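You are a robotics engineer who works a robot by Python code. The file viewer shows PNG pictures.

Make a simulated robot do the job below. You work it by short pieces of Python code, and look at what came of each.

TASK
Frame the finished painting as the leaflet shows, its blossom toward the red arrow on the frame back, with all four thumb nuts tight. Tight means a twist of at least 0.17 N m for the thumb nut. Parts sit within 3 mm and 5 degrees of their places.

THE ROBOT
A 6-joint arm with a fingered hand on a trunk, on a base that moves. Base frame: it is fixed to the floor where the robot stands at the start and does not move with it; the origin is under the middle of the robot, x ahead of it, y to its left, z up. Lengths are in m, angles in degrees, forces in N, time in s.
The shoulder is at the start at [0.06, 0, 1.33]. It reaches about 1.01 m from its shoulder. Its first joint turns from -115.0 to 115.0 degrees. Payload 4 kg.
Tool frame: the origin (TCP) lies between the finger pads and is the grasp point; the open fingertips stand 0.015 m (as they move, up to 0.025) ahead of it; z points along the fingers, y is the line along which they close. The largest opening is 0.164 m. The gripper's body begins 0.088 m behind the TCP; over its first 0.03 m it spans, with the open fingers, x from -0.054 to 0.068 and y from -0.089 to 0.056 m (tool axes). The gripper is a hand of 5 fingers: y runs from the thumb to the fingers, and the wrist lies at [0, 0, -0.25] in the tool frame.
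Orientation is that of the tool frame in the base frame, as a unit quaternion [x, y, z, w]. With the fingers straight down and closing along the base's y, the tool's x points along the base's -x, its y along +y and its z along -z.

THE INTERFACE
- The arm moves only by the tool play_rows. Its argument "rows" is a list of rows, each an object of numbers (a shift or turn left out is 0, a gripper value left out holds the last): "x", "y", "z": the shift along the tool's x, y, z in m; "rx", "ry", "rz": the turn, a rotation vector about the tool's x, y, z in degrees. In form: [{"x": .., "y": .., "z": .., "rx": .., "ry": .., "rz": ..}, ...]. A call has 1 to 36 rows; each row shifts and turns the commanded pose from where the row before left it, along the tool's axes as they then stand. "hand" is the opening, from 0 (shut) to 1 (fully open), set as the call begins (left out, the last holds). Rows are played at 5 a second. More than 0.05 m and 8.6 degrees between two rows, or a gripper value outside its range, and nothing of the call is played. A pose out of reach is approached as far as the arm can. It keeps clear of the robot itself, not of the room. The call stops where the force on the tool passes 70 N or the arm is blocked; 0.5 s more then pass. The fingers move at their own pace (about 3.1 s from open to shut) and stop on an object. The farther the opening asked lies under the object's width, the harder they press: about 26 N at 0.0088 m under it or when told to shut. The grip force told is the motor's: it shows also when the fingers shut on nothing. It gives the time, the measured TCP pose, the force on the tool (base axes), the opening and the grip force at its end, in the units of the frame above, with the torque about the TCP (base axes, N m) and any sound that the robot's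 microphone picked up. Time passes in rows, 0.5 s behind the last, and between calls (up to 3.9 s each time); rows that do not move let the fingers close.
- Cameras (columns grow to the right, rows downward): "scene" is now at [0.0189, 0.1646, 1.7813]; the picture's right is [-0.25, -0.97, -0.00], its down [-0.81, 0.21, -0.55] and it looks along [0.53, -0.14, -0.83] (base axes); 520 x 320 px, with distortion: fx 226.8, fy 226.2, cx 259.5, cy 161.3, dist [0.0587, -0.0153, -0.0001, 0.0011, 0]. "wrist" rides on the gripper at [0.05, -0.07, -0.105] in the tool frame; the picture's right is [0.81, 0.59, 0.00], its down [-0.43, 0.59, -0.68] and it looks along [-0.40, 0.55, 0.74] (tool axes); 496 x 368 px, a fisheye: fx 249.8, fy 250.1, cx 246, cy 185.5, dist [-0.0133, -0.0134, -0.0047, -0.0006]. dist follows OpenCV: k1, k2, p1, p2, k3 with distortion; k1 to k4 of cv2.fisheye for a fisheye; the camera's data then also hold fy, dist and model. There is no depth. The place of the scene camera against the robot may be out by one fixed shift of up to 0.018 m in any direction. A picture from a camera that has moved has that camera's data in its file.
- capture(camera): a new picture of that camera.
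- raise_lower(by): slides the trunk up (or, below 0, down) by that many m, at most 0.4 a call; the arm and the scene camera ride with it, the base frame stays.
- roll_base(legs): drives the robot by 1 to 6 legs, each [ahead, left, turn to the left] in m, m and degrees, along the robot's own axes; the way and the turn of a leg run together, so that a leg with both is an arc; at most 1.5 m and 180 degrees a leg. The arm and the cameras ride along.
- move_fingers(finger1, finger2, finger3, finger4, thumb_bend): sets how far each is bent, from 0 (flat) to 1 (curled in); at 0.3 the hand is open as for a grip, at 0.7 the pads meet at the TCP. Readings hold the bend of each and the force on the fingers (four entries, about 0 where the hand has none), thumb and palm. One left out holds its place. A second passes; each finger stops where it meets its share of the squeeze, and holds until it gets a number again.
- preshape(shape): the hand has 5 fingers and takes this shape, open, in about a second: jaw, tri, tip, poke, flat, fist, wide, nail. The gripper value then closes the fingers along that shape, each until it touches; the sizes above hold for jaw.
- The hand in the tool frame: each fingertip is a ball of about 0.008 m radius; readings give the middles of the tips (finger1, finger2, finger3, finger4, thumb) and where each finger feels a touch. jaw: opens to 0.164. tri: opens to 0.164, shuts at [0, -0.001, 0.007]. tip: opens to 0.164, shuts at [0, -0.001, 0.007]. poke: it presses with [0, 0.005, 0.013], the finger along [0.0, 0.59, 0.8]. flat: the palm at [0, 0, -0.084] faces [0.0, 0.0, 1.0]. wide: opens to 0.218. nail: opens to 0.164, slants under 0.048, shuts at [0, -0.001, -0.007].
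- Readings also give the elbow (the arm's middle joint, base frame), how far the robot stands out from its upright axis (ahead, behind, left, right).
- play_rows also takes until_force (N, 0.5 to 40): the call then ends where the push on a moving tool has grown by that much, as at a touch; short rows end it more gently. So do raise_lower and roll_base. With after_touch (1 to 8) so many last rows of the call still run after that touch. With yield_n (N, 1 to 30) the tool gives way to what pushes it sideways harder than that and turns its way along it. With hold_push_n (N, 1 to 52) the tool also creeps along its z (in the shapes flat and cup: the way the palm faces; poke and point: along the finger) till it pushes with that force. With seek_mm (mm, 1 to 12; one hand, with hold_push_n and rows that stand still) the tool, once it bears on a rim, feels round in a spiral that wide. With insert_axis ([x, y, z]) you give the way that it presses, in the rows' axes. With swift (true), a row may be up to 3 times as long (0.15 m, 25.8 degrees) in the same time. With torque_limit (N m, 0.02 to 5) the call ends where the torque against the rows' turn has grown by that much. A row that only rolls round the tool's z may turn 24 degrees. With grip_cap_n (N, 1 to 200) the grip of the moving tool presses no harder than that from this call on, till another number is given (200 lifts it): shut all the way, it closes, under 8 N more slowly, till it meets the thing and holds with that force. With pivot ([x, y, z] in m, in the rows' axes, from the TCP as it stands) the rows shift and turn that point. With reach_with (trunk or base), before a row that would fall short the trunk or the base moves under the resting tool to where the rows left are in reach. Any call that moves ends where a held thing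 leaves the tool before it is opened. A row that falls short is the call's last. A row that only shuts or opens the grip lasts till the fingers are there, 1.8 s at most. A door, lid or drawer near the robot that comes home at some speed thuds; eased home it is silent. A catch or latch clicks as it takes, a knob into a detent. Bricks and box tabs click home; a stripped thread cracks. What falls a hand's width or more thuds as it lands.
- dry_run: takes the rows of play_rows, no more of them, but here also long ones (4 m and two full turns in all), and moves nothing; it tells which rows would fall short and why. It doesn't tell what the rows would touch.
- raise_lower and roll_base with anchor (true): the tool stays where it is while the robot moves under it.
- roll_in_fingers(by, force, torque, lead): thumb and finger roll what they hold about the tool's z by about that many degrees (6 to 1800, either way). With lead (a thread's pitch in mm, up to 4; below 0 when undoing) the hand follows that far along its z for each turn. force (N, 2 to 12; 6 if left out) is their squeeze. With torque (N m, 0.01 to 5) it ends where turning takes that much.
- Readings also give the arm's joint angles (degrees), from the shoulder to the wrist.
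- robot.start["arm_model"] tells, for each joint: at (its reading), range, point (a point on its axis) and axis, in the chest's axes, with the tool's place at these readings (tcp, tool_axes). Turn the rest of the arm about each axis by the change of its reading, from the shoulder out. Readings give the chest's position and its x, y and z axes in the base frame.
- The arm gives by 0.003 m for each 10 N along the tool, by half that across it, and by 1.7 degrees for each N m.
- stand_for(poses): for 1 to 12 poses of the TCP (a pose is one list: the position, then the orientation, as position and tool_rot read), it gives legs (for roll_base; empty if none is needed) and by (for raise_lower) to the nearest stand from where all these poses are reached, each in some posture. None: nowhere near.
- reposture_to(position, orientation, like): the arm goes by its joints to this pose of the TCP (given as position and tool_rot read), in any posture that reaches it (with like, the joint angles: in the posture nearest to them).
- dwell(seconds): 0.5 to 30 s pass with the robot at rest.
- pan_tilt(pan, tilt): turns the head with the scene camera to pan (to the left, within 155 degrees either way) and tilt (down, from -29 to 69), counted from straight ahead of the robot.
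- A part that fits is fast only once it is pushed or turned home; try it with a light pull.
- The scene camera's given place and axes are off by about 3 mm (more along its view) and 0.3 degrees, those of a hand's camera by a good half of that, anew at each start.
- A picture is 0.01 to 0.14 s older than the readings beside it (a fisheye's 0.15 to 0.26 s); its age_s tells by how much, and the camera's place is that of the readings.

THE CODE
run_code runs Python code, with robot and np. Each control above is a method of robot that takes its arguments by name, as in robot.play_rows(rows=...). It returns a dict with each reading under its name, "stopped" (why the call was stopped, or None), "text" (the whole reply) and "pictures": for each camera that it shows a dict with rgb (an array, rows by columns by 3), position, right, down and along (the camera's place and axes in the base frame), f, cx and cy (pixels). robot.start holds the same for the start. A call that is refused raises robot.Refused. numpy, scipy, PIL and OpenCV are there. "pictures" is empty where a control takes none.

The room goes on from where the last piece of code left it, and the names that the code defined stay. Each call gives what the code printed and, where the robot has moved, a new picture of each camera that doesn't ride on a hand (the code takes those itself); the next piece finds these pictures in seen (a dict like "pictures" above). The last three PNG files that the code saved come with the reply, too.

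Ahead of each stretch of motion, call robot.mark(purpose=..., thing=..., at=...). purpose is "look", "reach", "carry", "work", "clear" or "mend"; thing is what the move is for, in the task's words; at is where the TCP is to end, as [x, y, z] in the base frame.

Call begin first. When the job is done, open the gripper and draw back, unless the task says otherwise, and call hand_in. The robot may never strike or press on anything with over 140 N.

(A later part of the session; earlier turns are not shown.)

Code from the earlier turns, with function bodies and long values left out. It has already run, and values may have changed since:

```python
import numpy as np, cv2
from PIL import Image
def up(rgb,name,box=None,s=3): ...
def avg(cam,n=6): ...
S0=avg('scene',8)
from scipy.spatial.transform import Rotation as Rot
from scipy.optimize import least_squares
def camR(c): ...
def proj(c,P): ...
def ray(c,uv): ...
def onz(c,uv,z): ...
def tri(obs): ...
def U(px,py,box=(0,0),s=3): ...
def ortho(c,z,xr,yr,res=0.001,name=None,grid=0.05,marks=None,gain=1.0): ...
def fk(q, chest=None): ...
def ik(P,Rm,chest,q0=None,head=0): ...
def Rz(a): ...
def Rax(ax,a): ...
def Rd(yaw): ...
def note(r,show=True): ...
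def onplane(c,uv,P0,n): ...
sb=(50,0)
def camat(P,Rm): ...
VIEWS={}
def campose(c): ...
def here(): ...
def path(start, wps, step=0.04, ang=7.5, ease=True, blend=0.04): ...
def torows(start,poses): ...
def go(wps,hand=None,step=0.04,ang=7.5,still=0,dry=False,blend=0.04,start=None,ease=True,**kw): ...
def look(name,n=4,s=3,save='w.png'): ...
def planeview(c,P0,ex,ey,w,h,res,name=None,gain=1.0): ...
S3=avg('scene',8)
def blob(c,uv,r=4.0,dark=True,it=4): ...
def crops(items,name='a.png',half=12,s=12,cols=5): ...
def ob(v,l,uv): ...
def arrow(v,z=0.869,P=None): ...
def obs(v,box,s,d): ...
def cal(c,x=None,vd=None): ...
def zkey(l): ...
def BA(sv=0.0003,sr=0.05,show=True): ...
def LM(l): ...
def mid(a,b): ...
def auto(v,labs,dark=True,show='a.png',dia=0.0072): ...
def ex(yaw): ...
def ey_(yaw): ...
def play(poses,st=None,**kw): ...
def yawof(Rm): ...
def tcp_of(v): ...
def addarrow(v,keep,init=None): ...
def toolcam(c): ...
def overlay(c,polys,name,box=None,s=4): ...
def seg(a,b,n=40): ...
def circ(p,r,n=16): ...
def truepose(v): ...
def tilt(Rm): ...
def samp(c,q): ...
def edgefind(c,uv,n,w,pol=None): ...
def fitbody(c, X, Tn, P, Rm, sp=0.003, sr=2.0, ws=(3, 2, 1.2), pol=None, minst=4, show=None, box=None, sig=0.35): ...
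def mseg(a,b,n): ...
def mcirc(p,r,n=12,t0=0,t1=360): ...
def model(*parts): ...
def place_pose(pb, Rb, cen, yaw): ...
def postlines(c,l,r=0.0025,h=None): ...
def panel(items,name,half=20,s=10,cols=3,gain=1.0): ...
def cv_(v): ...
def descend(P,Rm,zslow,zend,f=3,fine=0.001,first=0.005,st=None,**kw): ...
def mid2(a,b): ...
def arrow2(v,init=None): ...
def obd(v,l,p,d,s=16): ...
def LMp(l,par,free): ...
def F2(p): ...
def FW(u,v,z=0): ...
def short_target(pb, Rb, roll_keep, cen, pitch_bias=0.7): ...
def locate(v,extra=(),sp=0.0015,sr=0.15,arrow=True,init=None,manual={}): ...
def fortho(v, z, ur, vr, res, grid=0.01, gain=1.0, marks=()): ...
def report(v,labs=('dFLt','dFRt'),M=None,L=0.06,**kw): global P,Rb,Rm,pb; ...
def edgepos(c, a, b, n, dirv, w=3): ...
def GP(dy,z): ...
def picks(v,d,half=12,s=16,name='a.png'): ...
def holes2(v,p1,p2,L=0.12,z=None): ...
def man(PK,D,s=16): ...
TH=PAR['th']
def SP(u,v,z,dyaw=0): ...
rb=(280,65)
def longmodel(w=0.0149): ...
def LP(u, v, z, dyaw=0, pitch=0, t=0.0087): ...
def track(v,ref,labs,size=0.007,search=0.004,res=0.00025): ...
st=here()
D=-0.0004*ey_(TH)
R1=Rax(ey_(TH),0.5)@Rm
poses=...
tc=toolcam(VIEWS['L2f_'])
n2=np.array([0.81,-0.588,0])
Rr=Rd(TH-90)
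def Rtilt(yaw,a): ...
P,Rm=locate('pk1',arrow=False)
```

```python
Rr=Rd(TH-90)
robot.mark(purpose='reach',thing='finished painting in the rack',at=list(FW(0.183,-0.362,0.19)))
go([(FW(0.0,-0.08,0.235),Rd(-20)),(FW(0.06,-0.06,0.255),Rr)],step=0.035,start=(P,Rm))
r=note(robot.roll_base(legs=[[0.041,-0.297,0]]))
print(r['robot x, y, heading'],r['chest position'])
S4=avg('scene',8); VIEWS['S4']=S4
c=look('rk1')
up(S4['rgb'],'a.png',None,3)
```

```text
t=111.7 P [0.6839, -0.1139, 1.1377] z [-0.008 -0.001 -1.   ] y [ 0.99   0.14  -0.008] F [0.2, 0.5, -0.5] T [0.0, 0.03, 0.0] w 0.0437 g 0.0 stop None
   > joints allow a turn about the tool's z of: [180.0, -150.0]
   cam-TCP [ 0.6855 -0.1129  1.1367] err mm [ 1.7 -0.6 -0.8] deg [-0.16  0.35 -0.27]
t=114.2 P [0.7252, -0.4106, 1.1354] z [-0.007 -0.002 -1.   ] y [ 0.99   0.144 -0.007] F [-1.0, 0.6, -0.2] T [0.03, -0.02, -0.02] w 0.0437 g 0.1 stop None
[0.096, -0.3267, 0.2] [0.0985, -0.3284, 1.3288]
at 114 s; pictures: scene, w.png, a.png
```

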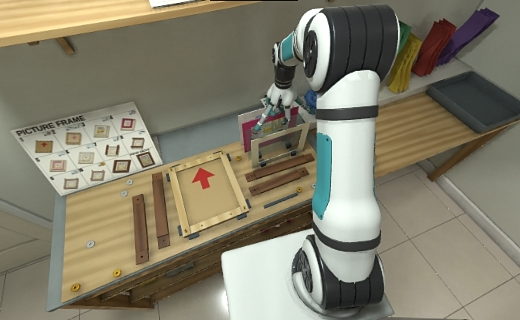

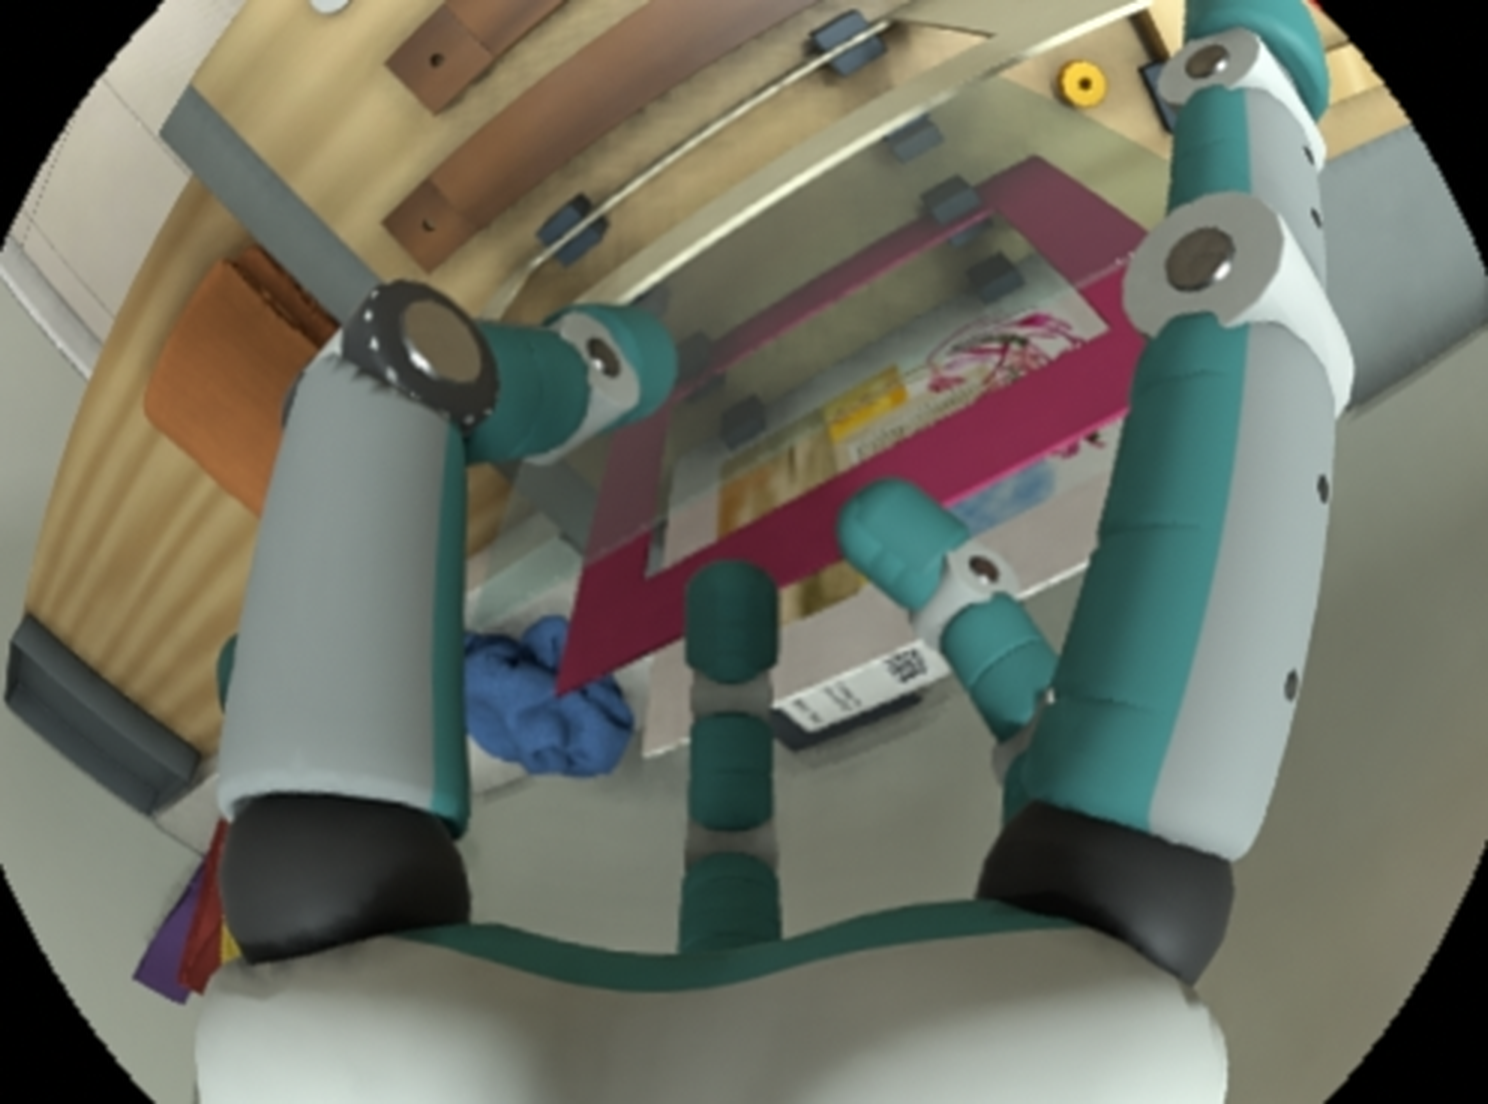

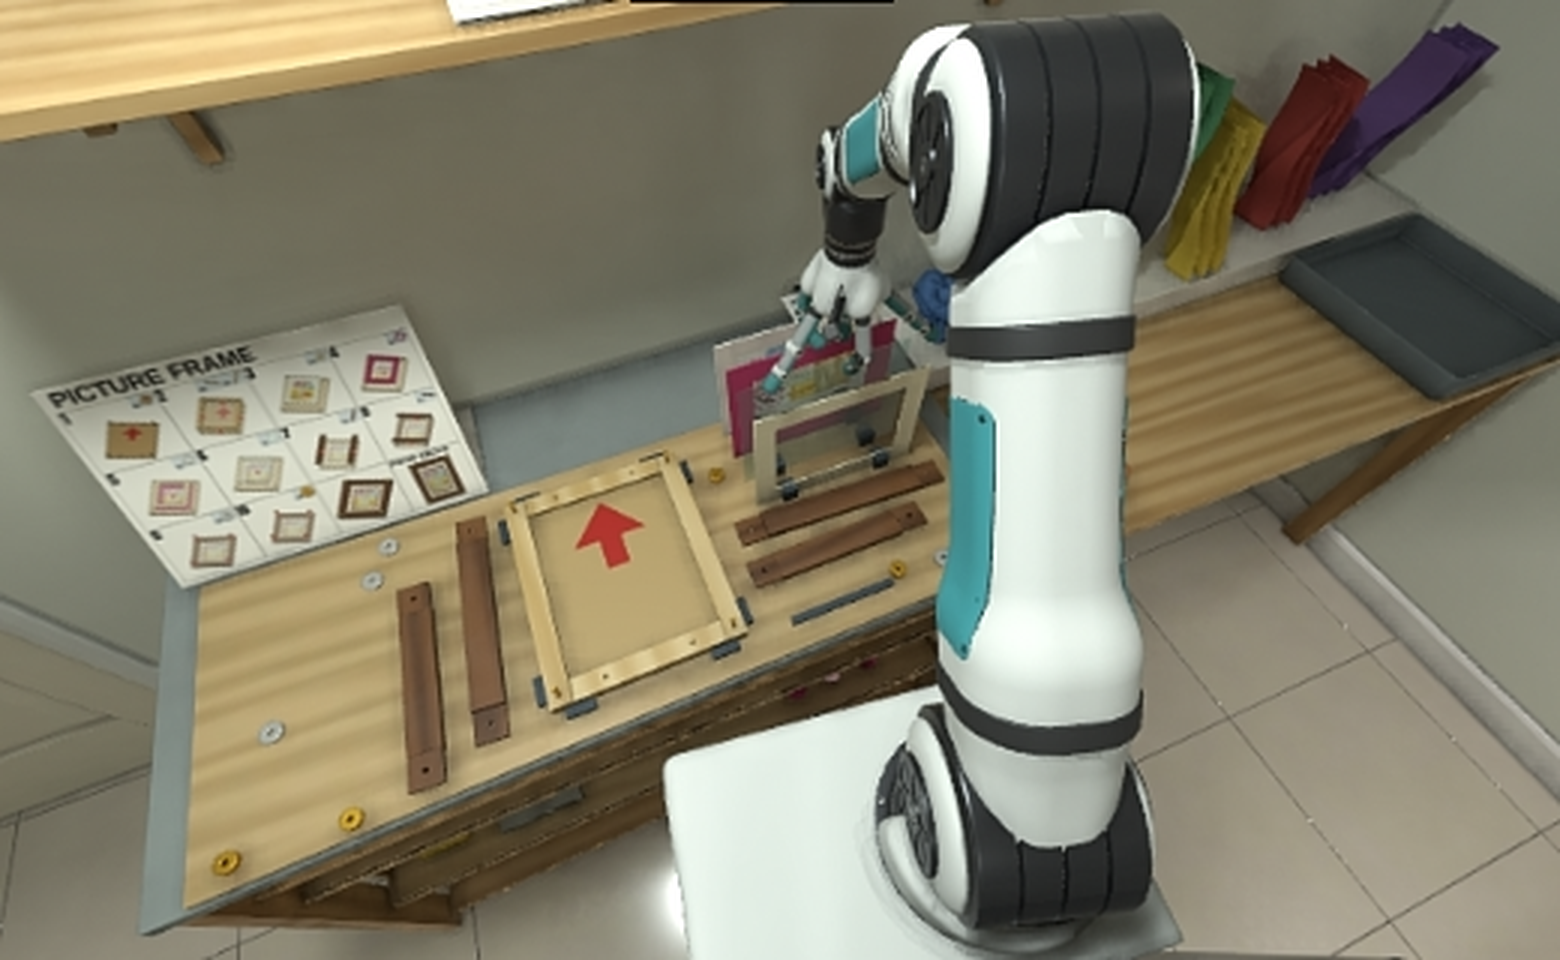

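```python
c0,c3,c4=cal(S0),cal(S3),cal(S4)
def T_(*o): p,e_=tri(o); return F2(p).round(4),e_
print('bracket low',T_((c0,U(985,232,sb,8)),(c4,U(210,160))),'arm front',T_((c0,U(975,100,sb,8)),(c4,U(100,134))))
for z in (1.45,1.47,1.49): print(z,F2(onz(c4,U(400,78),z)).round(3),F2(onz(c0,U(255,192,sb,8),z)).round(3))
ob('rk1','n1',blob(VIEWS['rk1'],U(1084,84),3.5))
P,Rm=locate('rk1',arrow=False)
k1=cv_('pk1'); r1=cv_('rk1')
print('paint TL',T_((k1,U(91,667)),(c3,U(204,324,rb,10)),(c4,U(713,345))),'TR',T_((r1,U(643,757)),(c3,U(705,172,rb,10))))
print('mag TL',T_((k1,U(90,592)),(c3,U(264,397,rb,10)),(c4,U(726,369))),'TR',T_((r1,U(556,695)),(c3,U(772,238,rb,10))),'BL',T_((r1,U(1036,155)),(k1,U(340,288))))
print('cream TL',T_((k1,U(113,337)),(c3,U(378,545,rb,10)),(c4,U(756,421))),'BL',T_((r1,U(995,36)),(k1,U(435,117))))
print('pane BL',T_((r1,U(1000,78)),(k1,U(383,208))))
up(VIEWS['rk1']['rgb'],'a.png',(150,30,400,270),6)
```

```text
bracket low (array([0.3925, 0.2511, 0.4529]), [0.0016, 0.0016]) arm front (array([0.2119, 0.2495, 0.5773]), [0.0006, 0.0006])
1.45 [0.244 0.023 0.567] [0.255 0.488 0.567]
1.47 [0.198 0.019 0.587] [0.206 0.477 0.587]
1.49 [0.152 0.015 0.607] [0.156 0.465 0.607]
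rk1 res {'n1': 0.07} vd [3.  1.1 0.8] [ 0.08 -0.13 -0.02] sd [1.58 1.27 1.73]
  pose [ 0.7281 -0.4101  1.1377] yaw -81.89 tilt [-0.06  0.24]
paint TL (array([ 0.1786, -0.2243,  0.1968]), [0.0016, 0.0011, 0.0016]) TR (array([ 0.1559, -0.4685,  0.2191]), [0.0011, 0.0011])
mag TL (array([ 0.1255, -0.2243,  0.1984]), [0.0027, 0.002, 0.0024]) TR (array([ 0.1686, -0.5433,  0.1511]), [0.0019, 0.0019]) BL (array([ 0.1359, -0.2257, -0.0185]), [0.0001, 0.0001])
cream TL (array([ 0.0354, -0.2313,  0.1881]), [0.004, 0.0016, 0.0025]) BL (array([ 0.0503, -0.221 , -0.0135]), [0.0183, 0.0183])
pane BL (array([ 0.0872, -0.2241, -0.0174]), [0.0026, 0.0026])
at 114 s; pictures: a.png
```

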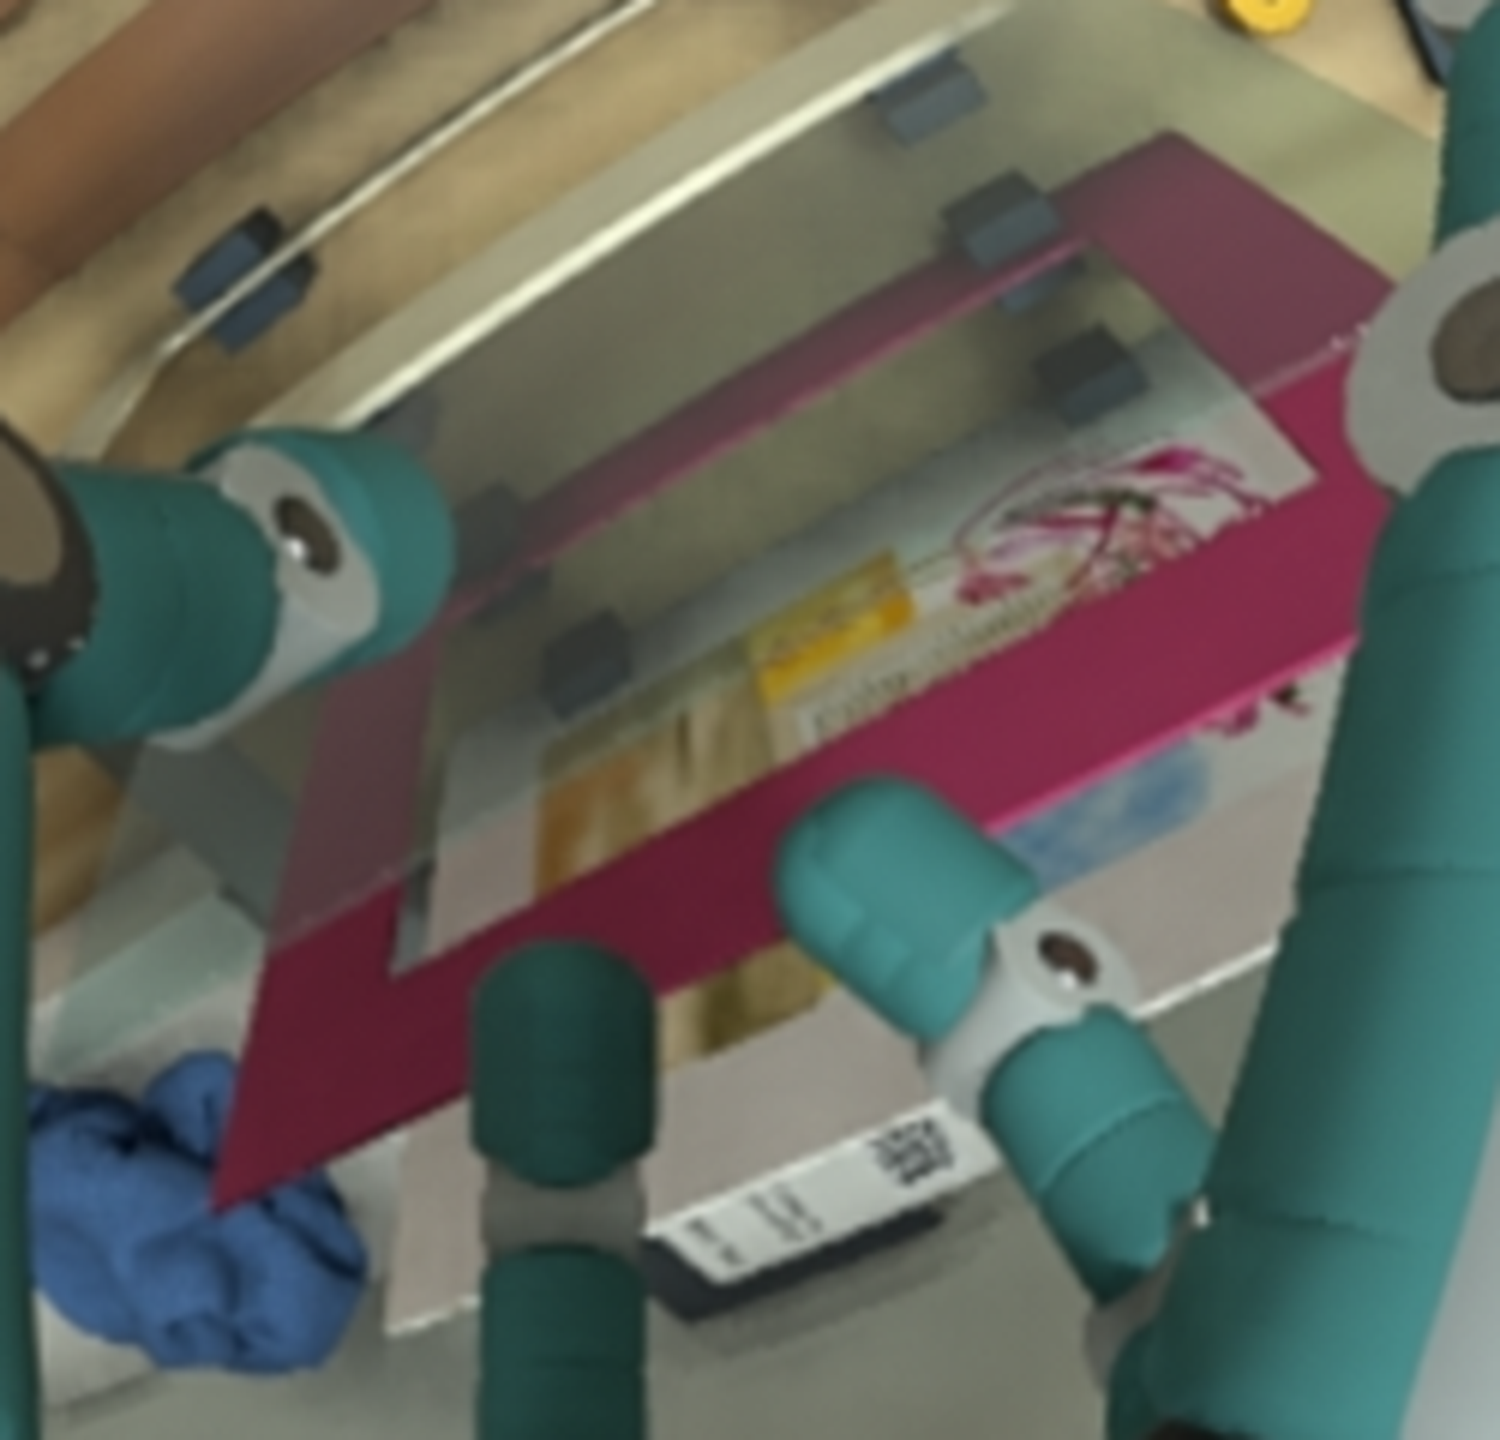

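```python
r6=lambda p:U(*p,(150,30),6)
def sheetfit(obsl,u0,fixsize=None):
    def pose(x):
        Rm_=Rz(TH+x[2])@Rax([0,1,0],x[3]); return FW(x[0],x[1],-0.0126),Rm_
    def f(x):
        p,R_=pose(x); out=[]
        for c_,uv,(sv,sz),sg in obsl:
            out+=list((proj(c_,p+R_@[0,sv*x[4]/2,sz*x[5]])[0]-uv)/sg)
        return np.r_[out,x[2]/0.5,x[3]/1.5,(x[4]-0.267)/0.002,(x[5]-0.207)/0.002]
    s=least_squares(f,[u0,-0.36,0,0,0.267,0.207],x_scale=[1e-3,1e-3,.3,.3,1e-3,1e-3],loss='soft_l1'); p,R_=pose(s.x)
    print(s.x.round(4),'top centre',F2(p+R_@[0,0,s.x[5]]).round(4),'res',np.abs(s.fun).max().round(1)); return s.x
_=sheetfit([(k1,U(91,667),(1,1),1),(r1,r6((386,1335)),(-1,1),1),(c3,U(204,324,rb,10),(1,1),.5),(c3,U(705,172,rb,10),(-1,1),.5),(c4,U(713,345),(1,1),.5),(cv_('L2d'),U(130,450),(1,0),1),(cv_('L2f_'),U(79,519),(1,0),1)],0.18)
_=sheetfit([(k1,U(90,592),(1,1),1),(r1,r6((212,1212)),(-1,1),1),(c3,U(264,397,rb,10),(1,1),.5),(c3,U(772,238,rb,10),(-1,1),.5),(c4,U(726,369),(1,1),.5),(r1,r6((1168,128)),(1,0),1),(k1,U(340,288),(1,0),1),(cv_('L2d'),U(169,368),(1,0),1),(cv_('L2f_'),U(110,441),(1,0),1)],0.13)
_=sheetfit([(k1,U(113,337),(1,1),1),(c3,U(378,545,rb,10),(1,1),.5),(c3,U(903,375,rb,10),(-1,1),.5),(c4,U(756,421),(1,1),.5),(k1,U(435,117),(1,0),1),(cv_('L2d'),U(327,135),(1,0),1),(cv_('L2f_'),U(251,183),(1,0),1)],0.03)
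_=sheetfit([(k1,U(93,505),(1,1),1),(k1,U(383,208),(1,0),1),(cv_('L2d'),U(231,264),(1,0),1),(cv_('L2f_'),U(161,331),(1,0),1)],0.08)
```

```text
[ 0.1824 -0.3599 -0.0356 -0.2923  0.2685  0.2083] top centre [ 0.1814 -0.3599  0.1957] res 1.5
[ 0.1324 -0.3602  0.052  -0.2794  0.2685  0.2081] top centre [ 0.1313 -0.3602  0.1955] res 2.1
[ 0.0299 -0.3593 -0.3028  0.4007  0.2669  0.2065] top centre [ 0.0313 -0.3593  0.1939] res 3.2
[ 0.0815 -0.3591  0.0302  2.848   0.267   0.2062] top centre [ 0.0917 -0.3591  0.1933] res 1.9
at 114 s; pictures: none, as the robot has not moved
```

```python
go([(FW(0.175,-0.36,0.245),Rr),(FW(0.185,-0.36,0.222),Rr)],step=0.025,start=(P,Rm),still=2)
c=look('pt1')
P,Rm=truepose('pt1'); print(F2(P))
Image.fromarray(fortho('pt1',0.1955,(0.10,0.23),(-0.52,-0.20),0.0002,grid=0.01)).save('a.png')
```

```text
t=116.2 P [0.8465, -0.3921, 1.1032] z [-0.01  -0.002 -1.   ] y [ 0.99   0.144 -0.01 ] F [0.4, -0.6, -0.7] T [-0.02, 0.01, -0.05] w 0.0437 g 0.1 stop None
   > mean force: [0.01, -0.15, 0.23]
   > joints allow a turn about the tool's z of: [180.0, -150.0]
   cam-TCP [ 0.8478 -0.3901  1.1051] err mm [-2.8  1.2  0.5] deg [-0.27  0.29 -0.05]
[ 0.1824 -0.3584  0.2225]
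at 116 s; pictures: scene, w.png, a.png
```

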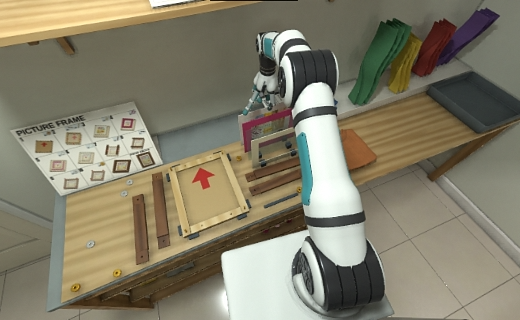

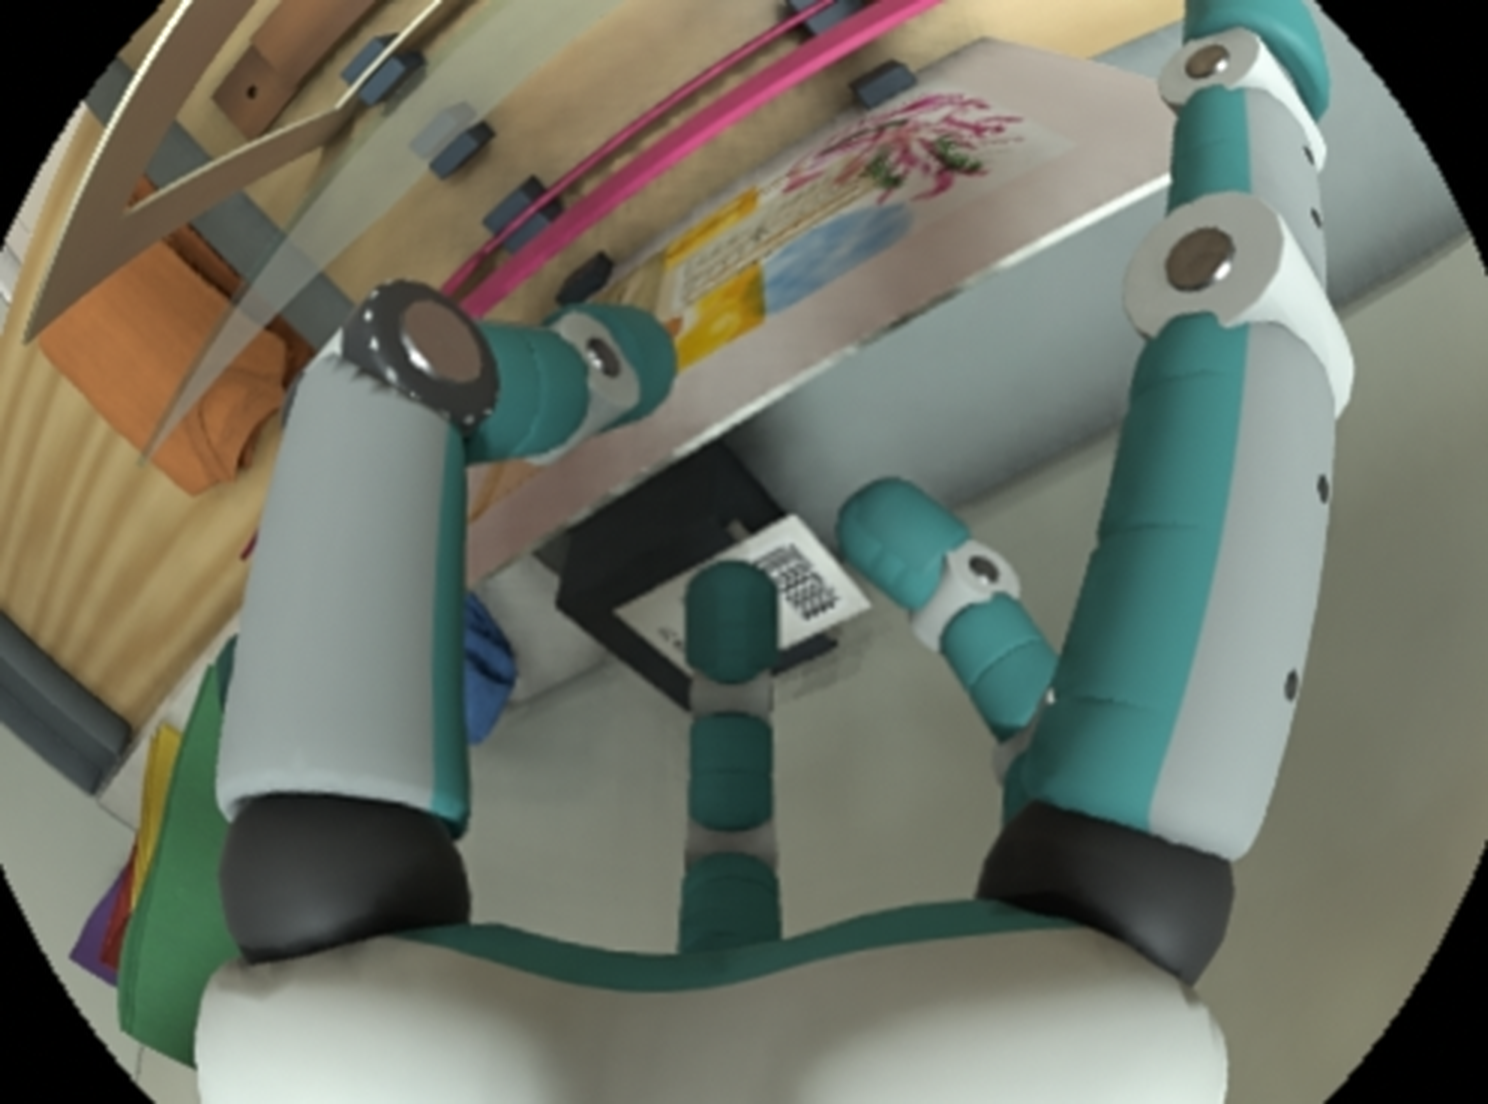

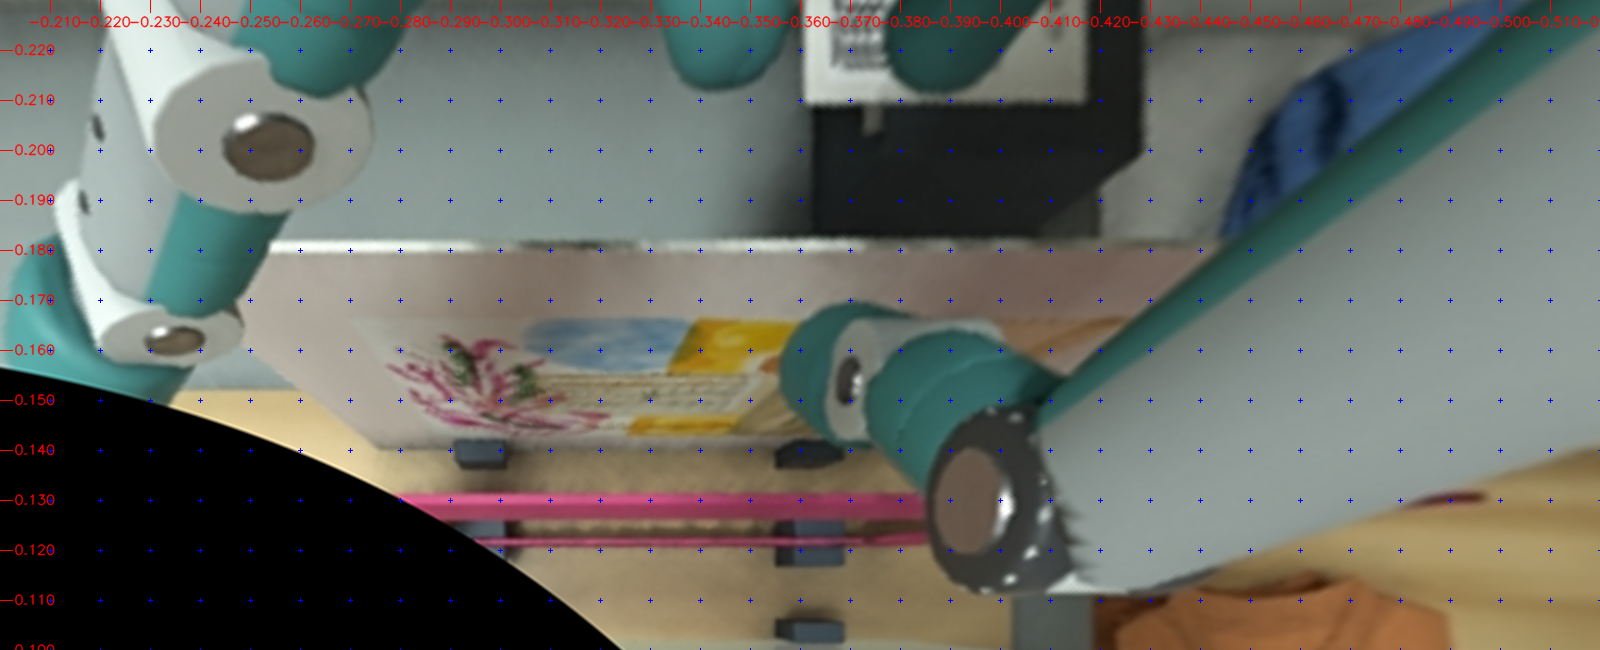

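```python
print('BL',F2(onz(cv_('pt1'),U(985,37),0.870)))
G=FW(0.1822,-0.3618,0.192)
r=go([(G,Rr)],start=(P,Rm),step=0.008,until_force=5)
r=note(robot.play_rows(rows=[dict(z=0.0)]*5,hand=0.0,grip_cap_n=14))
print(r['fingertips'],r['finger forces'],r['bend'])
c=look('pt2')
```

```text
BL [ 0.1804 -0.2256 -0.0126]
t=118.0 P [0.8485, -0.3965, 1.0727] z [-0.     0.003 -1.   ] y [0.99  0.142 0.   ] F [1.2, -0.6, 0.1] T [0.03, -0.01, -0.06] w 0.0437 g 0.0 stop None
   > joints allow a turn about the tool's z of: [180.0, -150.0]
   cam-TCP [ 0.8482 -0.3952  1.0736] err mm [ 0.1 -1.7 -1. ] deg [ 0.13 -0.24 -0.15]
t=120.9 P [0.8486, -0.3964, 1.0729] z [ 0.003  0.003 -1.   ] y [0.99  0.142 0.003] F [0.6, 0.3, -0.3] T [0.02, -0.05, 0.02] w 0.0 g 14.1 stop None
   > mean force: [0.1, 0.03, 0.12]
   > touch: [-, -, [-0.0029, 0.0006, 0.0096], -, [0.0, -0.0025, 0.0056]]
   > joints allow a turn about the tool's z of: [180.0, -150.0]
[[0.0988, -0.0324, 0.0004], [0.0056, 0.0046, 0.0063], [-0.0047, 0.0046, 0.0104], [-0.0999, -0.0321, -0.0005], [0.0008, -0.0076, 0.0062]] [0.0, 0.1, 14.1, 0.0, 13.0, 0.1] [0.18, 0.7, 0.68, 0.17, 0.7]
at 121 s; pictures: scene, w.png
```

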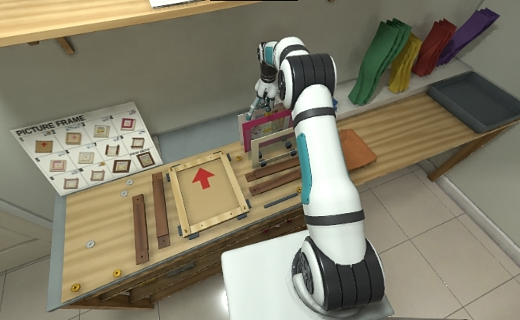

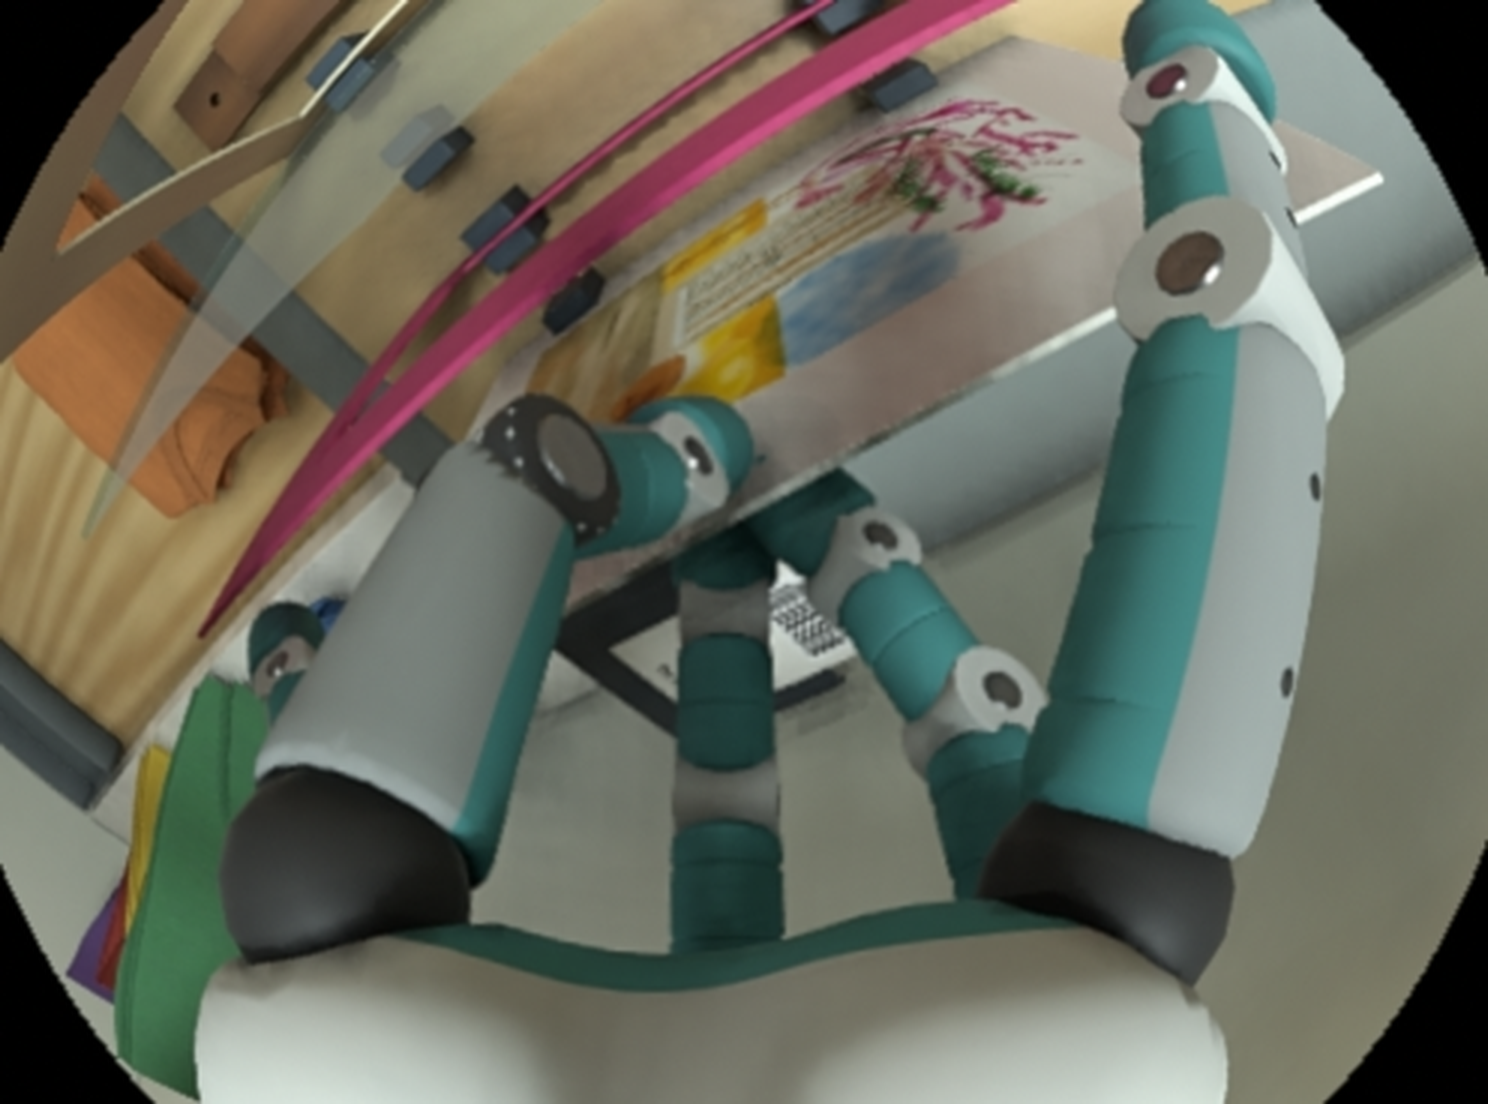

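```python
P,Rm=here()
robot.mark(purpose='carry',thing='finished painting into the frame',at=list(FW(0,0.09,0.205)))
poses=[(P+[0,0,z],Rm) for z in [0,0.002,0.006,0.011,0.016,0.021,0.026,0.031,0.036,0.042,0.048,0.053,0.056]]
r=play(poses,(P,Rm),still=3,grip_cap_n=9)
print(r['fingertips'],r['finger forces'],r['bend'])
c=look('pt3')
```

```text
t=124.3 P [0.8472, -0.3954, 1.1282] z [-0.     0.003 -1.   ] y [0.99  0.142 0.   ] F [-0.2, 0.8, -1.4] T [-0.02, 0.01, 0.01] w 0.0 g 9.0 stop None
   > mean force: [0.2, -0.05, -0.55]
   > touch: [-, -, [-0.0028, 0.0009, 0.0095], -, [0.0002, -0.0026, 0.0069]]
   > joints allow a turn about the tool's z of: [180.0, -150.0]
   cam-TCP [ 0.8483 -0.3938  1.1289] yaw -81.86
[[0.0893, -0.0286, 0.0051], [0.006, 0.0053, 0.0074], [-0.0043, 0.0035, 0.0105], [-0.0886, -0.029, 0.0045], [-0.0003, -0.0074, 0.0069]] [0.0, 0.0, 9.5, 0.0, 8.7, 0.0] [0.27, 0.7, 0.68, 0.27, 0.7]
at 124 s; pictures: scene, w.png
```

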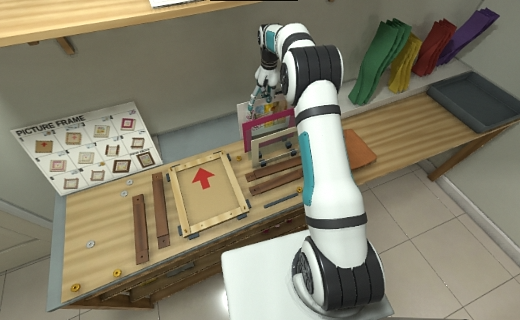

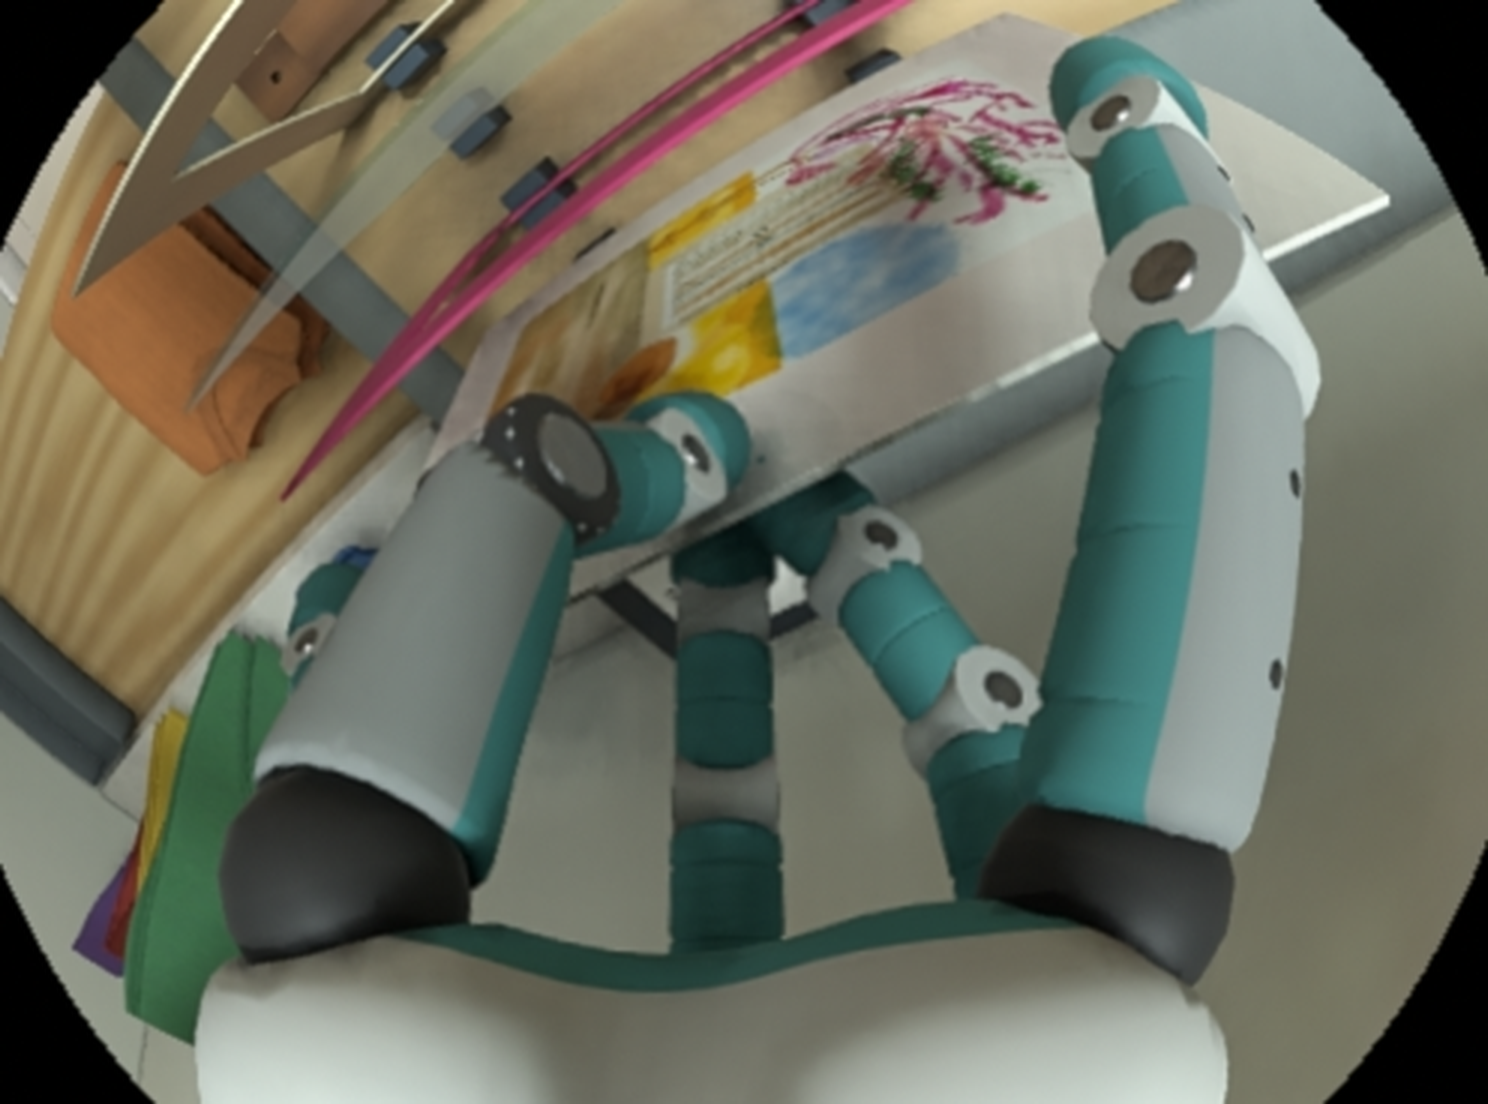

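```python
SL,SH=0.268,0.208
def sheetmodel(top=((0.02,0.075),(0.112,0.13)),left=((0.003,0.04),(0.14,0.2)),bottom=((-0.12,0.125),),right=((0.12,0.2),),t=0.002):
    parts=[]
    for a,b in top: parts.append(mseg((a,t,0),(b,t,0),10))
    for a,b in left: parts.append(mseg((SL/2,0,a),(SL/2,0,b),10))
    for a,b in bottom: parts.append(mseg((a,0,SH),(b,0,SH),24))
    for a,b in right: parts.append(mseg((-SL/2,0,a),(-SL/2,0,b),10))
    return model(*parts)
def sheetpts(tc,pts,p0,R0_):
    # pts: list of (uv,(x,y,z)) corner picks
    def f(x):
        R_=Rot.from_rotvec(x[3:]).as_matrix()@R0_; p=np.array(p0)+x[:3]
        return np.r_[np.concatenate([(proj(tc,p+R_@np.array(X))[0]-uv)/0.7 for uv,X in pts]),x[:3]/[0.004,0.001,0.002],x[3:]/0.3]
    x=least_squares(f,np.zeros(6),x_scale=[1e-3]*3+[1e-2]*3).x
    return np.array(p0)+x[:3],Rot.from_rotvec(x[3:]).as_matrix()@R0_
SM=sheetmodel()
for v,tl_,bl_ in [('pt2',(1381,175),(1017,35)),('pt3',(1388,197),(1006,12))]:
    tc=toolcam(VIEWS[v]); ps,Rs=sheetpts(tc,[(U(*tl_),(SL/2,0,0)),(U(*bl_),(SL/2,0,SH))],(0.002,-0.002,-0.004),np.eye(3))
    ps,Rs=fitbody(tc,*SM,ps,Rs,sp=0.002,sr=3,ws=(4,3,2,1.2),show='a.png')
    print(v,ps,np.degrees(Rot.from_matrix(Rs).as_rotvec()).round(2))
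```

```text
fit n=72/74 med|e| 0.17 px; P [-0.0016 -0.0053 -0.0096] rot [-0.58  0.13 -0.47] sd mm [1.26 0.63 0.9 ] deg [0.15 0.22 0.14]
pt2 [-0.0016 -0.0053 -0.0096] [-0.46  0.64 -0.32]
fit n=74/74 med|e| 0.11 px; P [ 0.0029 -0.0023 -0.0056] rot [-0.21  0.12 -0.4 ] sd mm [0.66 0.35 0.43] deg [0.09 0.15 0.09]
pt3 [ 0.0029 -0.0023 -0.0056] [4.2  0.65 1.68]
at 124 s; pictures: a.png
```

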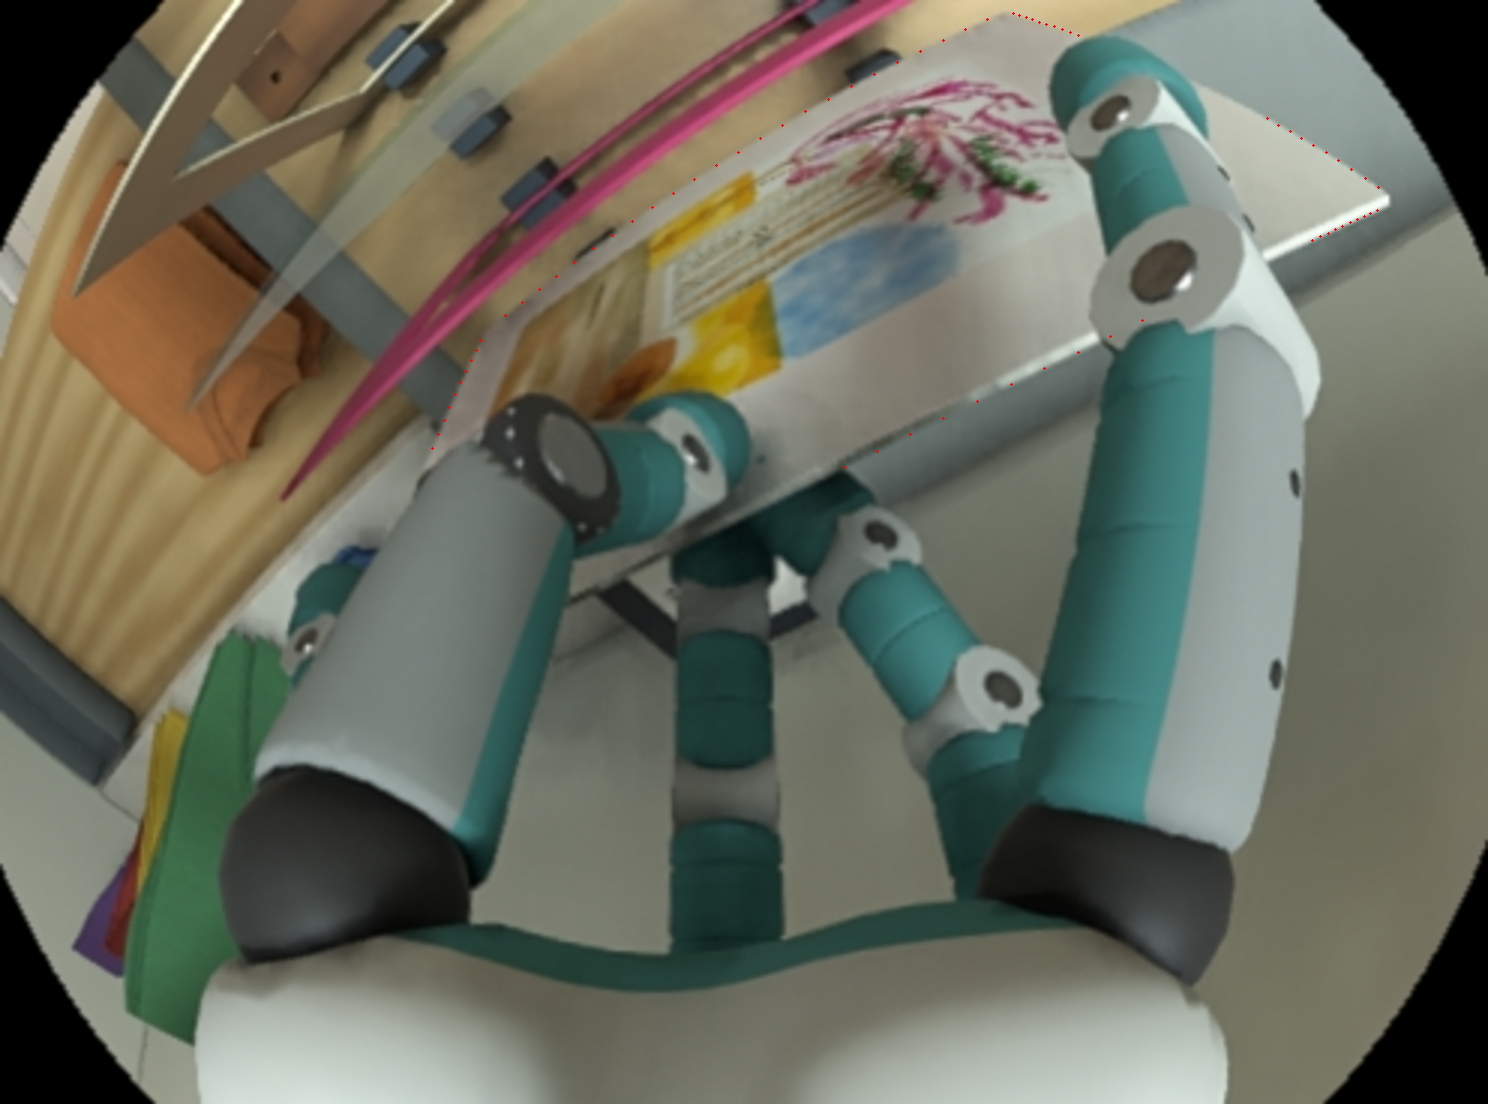

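```python
P,Rm=here()
Rp=Rd(TH-180+1.7)
wps=[(FW(0.186,-0.33,0.253),Rr),(FW(0.184,-0.065,0.255),Rr),(FW(0.08,0.01,0.255),Rd(TH-135)),(FW(-0.003,0.072,0.25),Rp)]
poses=path((P,Rm),wps,step=0.025,ang=5.5); print(len(poses))
r=play(poses,(P,Rm),still=3)
print(r['fingertips'],r['finger forces'],r['joint angles'])
c=look('pt4')
```

```text
30
t=131.0 P [0.5992, 0.0076, 1.1329] z [-0.004 -0.002 -1.   ] y [ 0.179 -0.984  0.002] F [-0.2, -0.1, -0.5] T [0.05, -0.02, 0.01] w 0.0 g 8.7 stop None
   > mean force: [-0.07, -0.04, -0.8]
   > touch: [-, -, [-0.0035, 0.0012, 0.0092], -, [0.0001, -0.0038, 0.008]]
   > joints allow a turn about the tool's z of: [50.0, -290.0]
   cam-TCP [0.6006 0.007  1.134 ] yaw -169.74
[[0.0893, -0.0286, 0.0051], [0.006, 0.0051, 0.0057], [-0.0054, 0.0039, 0.0083], [-0.0886, -0.029, 0.0045], [0.0008, -0.0093, 0.0067]] [0.0, 0.1, 9.6, 0.0, 8.5, 0.0] [-37.0, 31.4, 0.0, 97.9, 0.1, 50.9, 116.6]
at 131 s; pictures: scene, w.png
```

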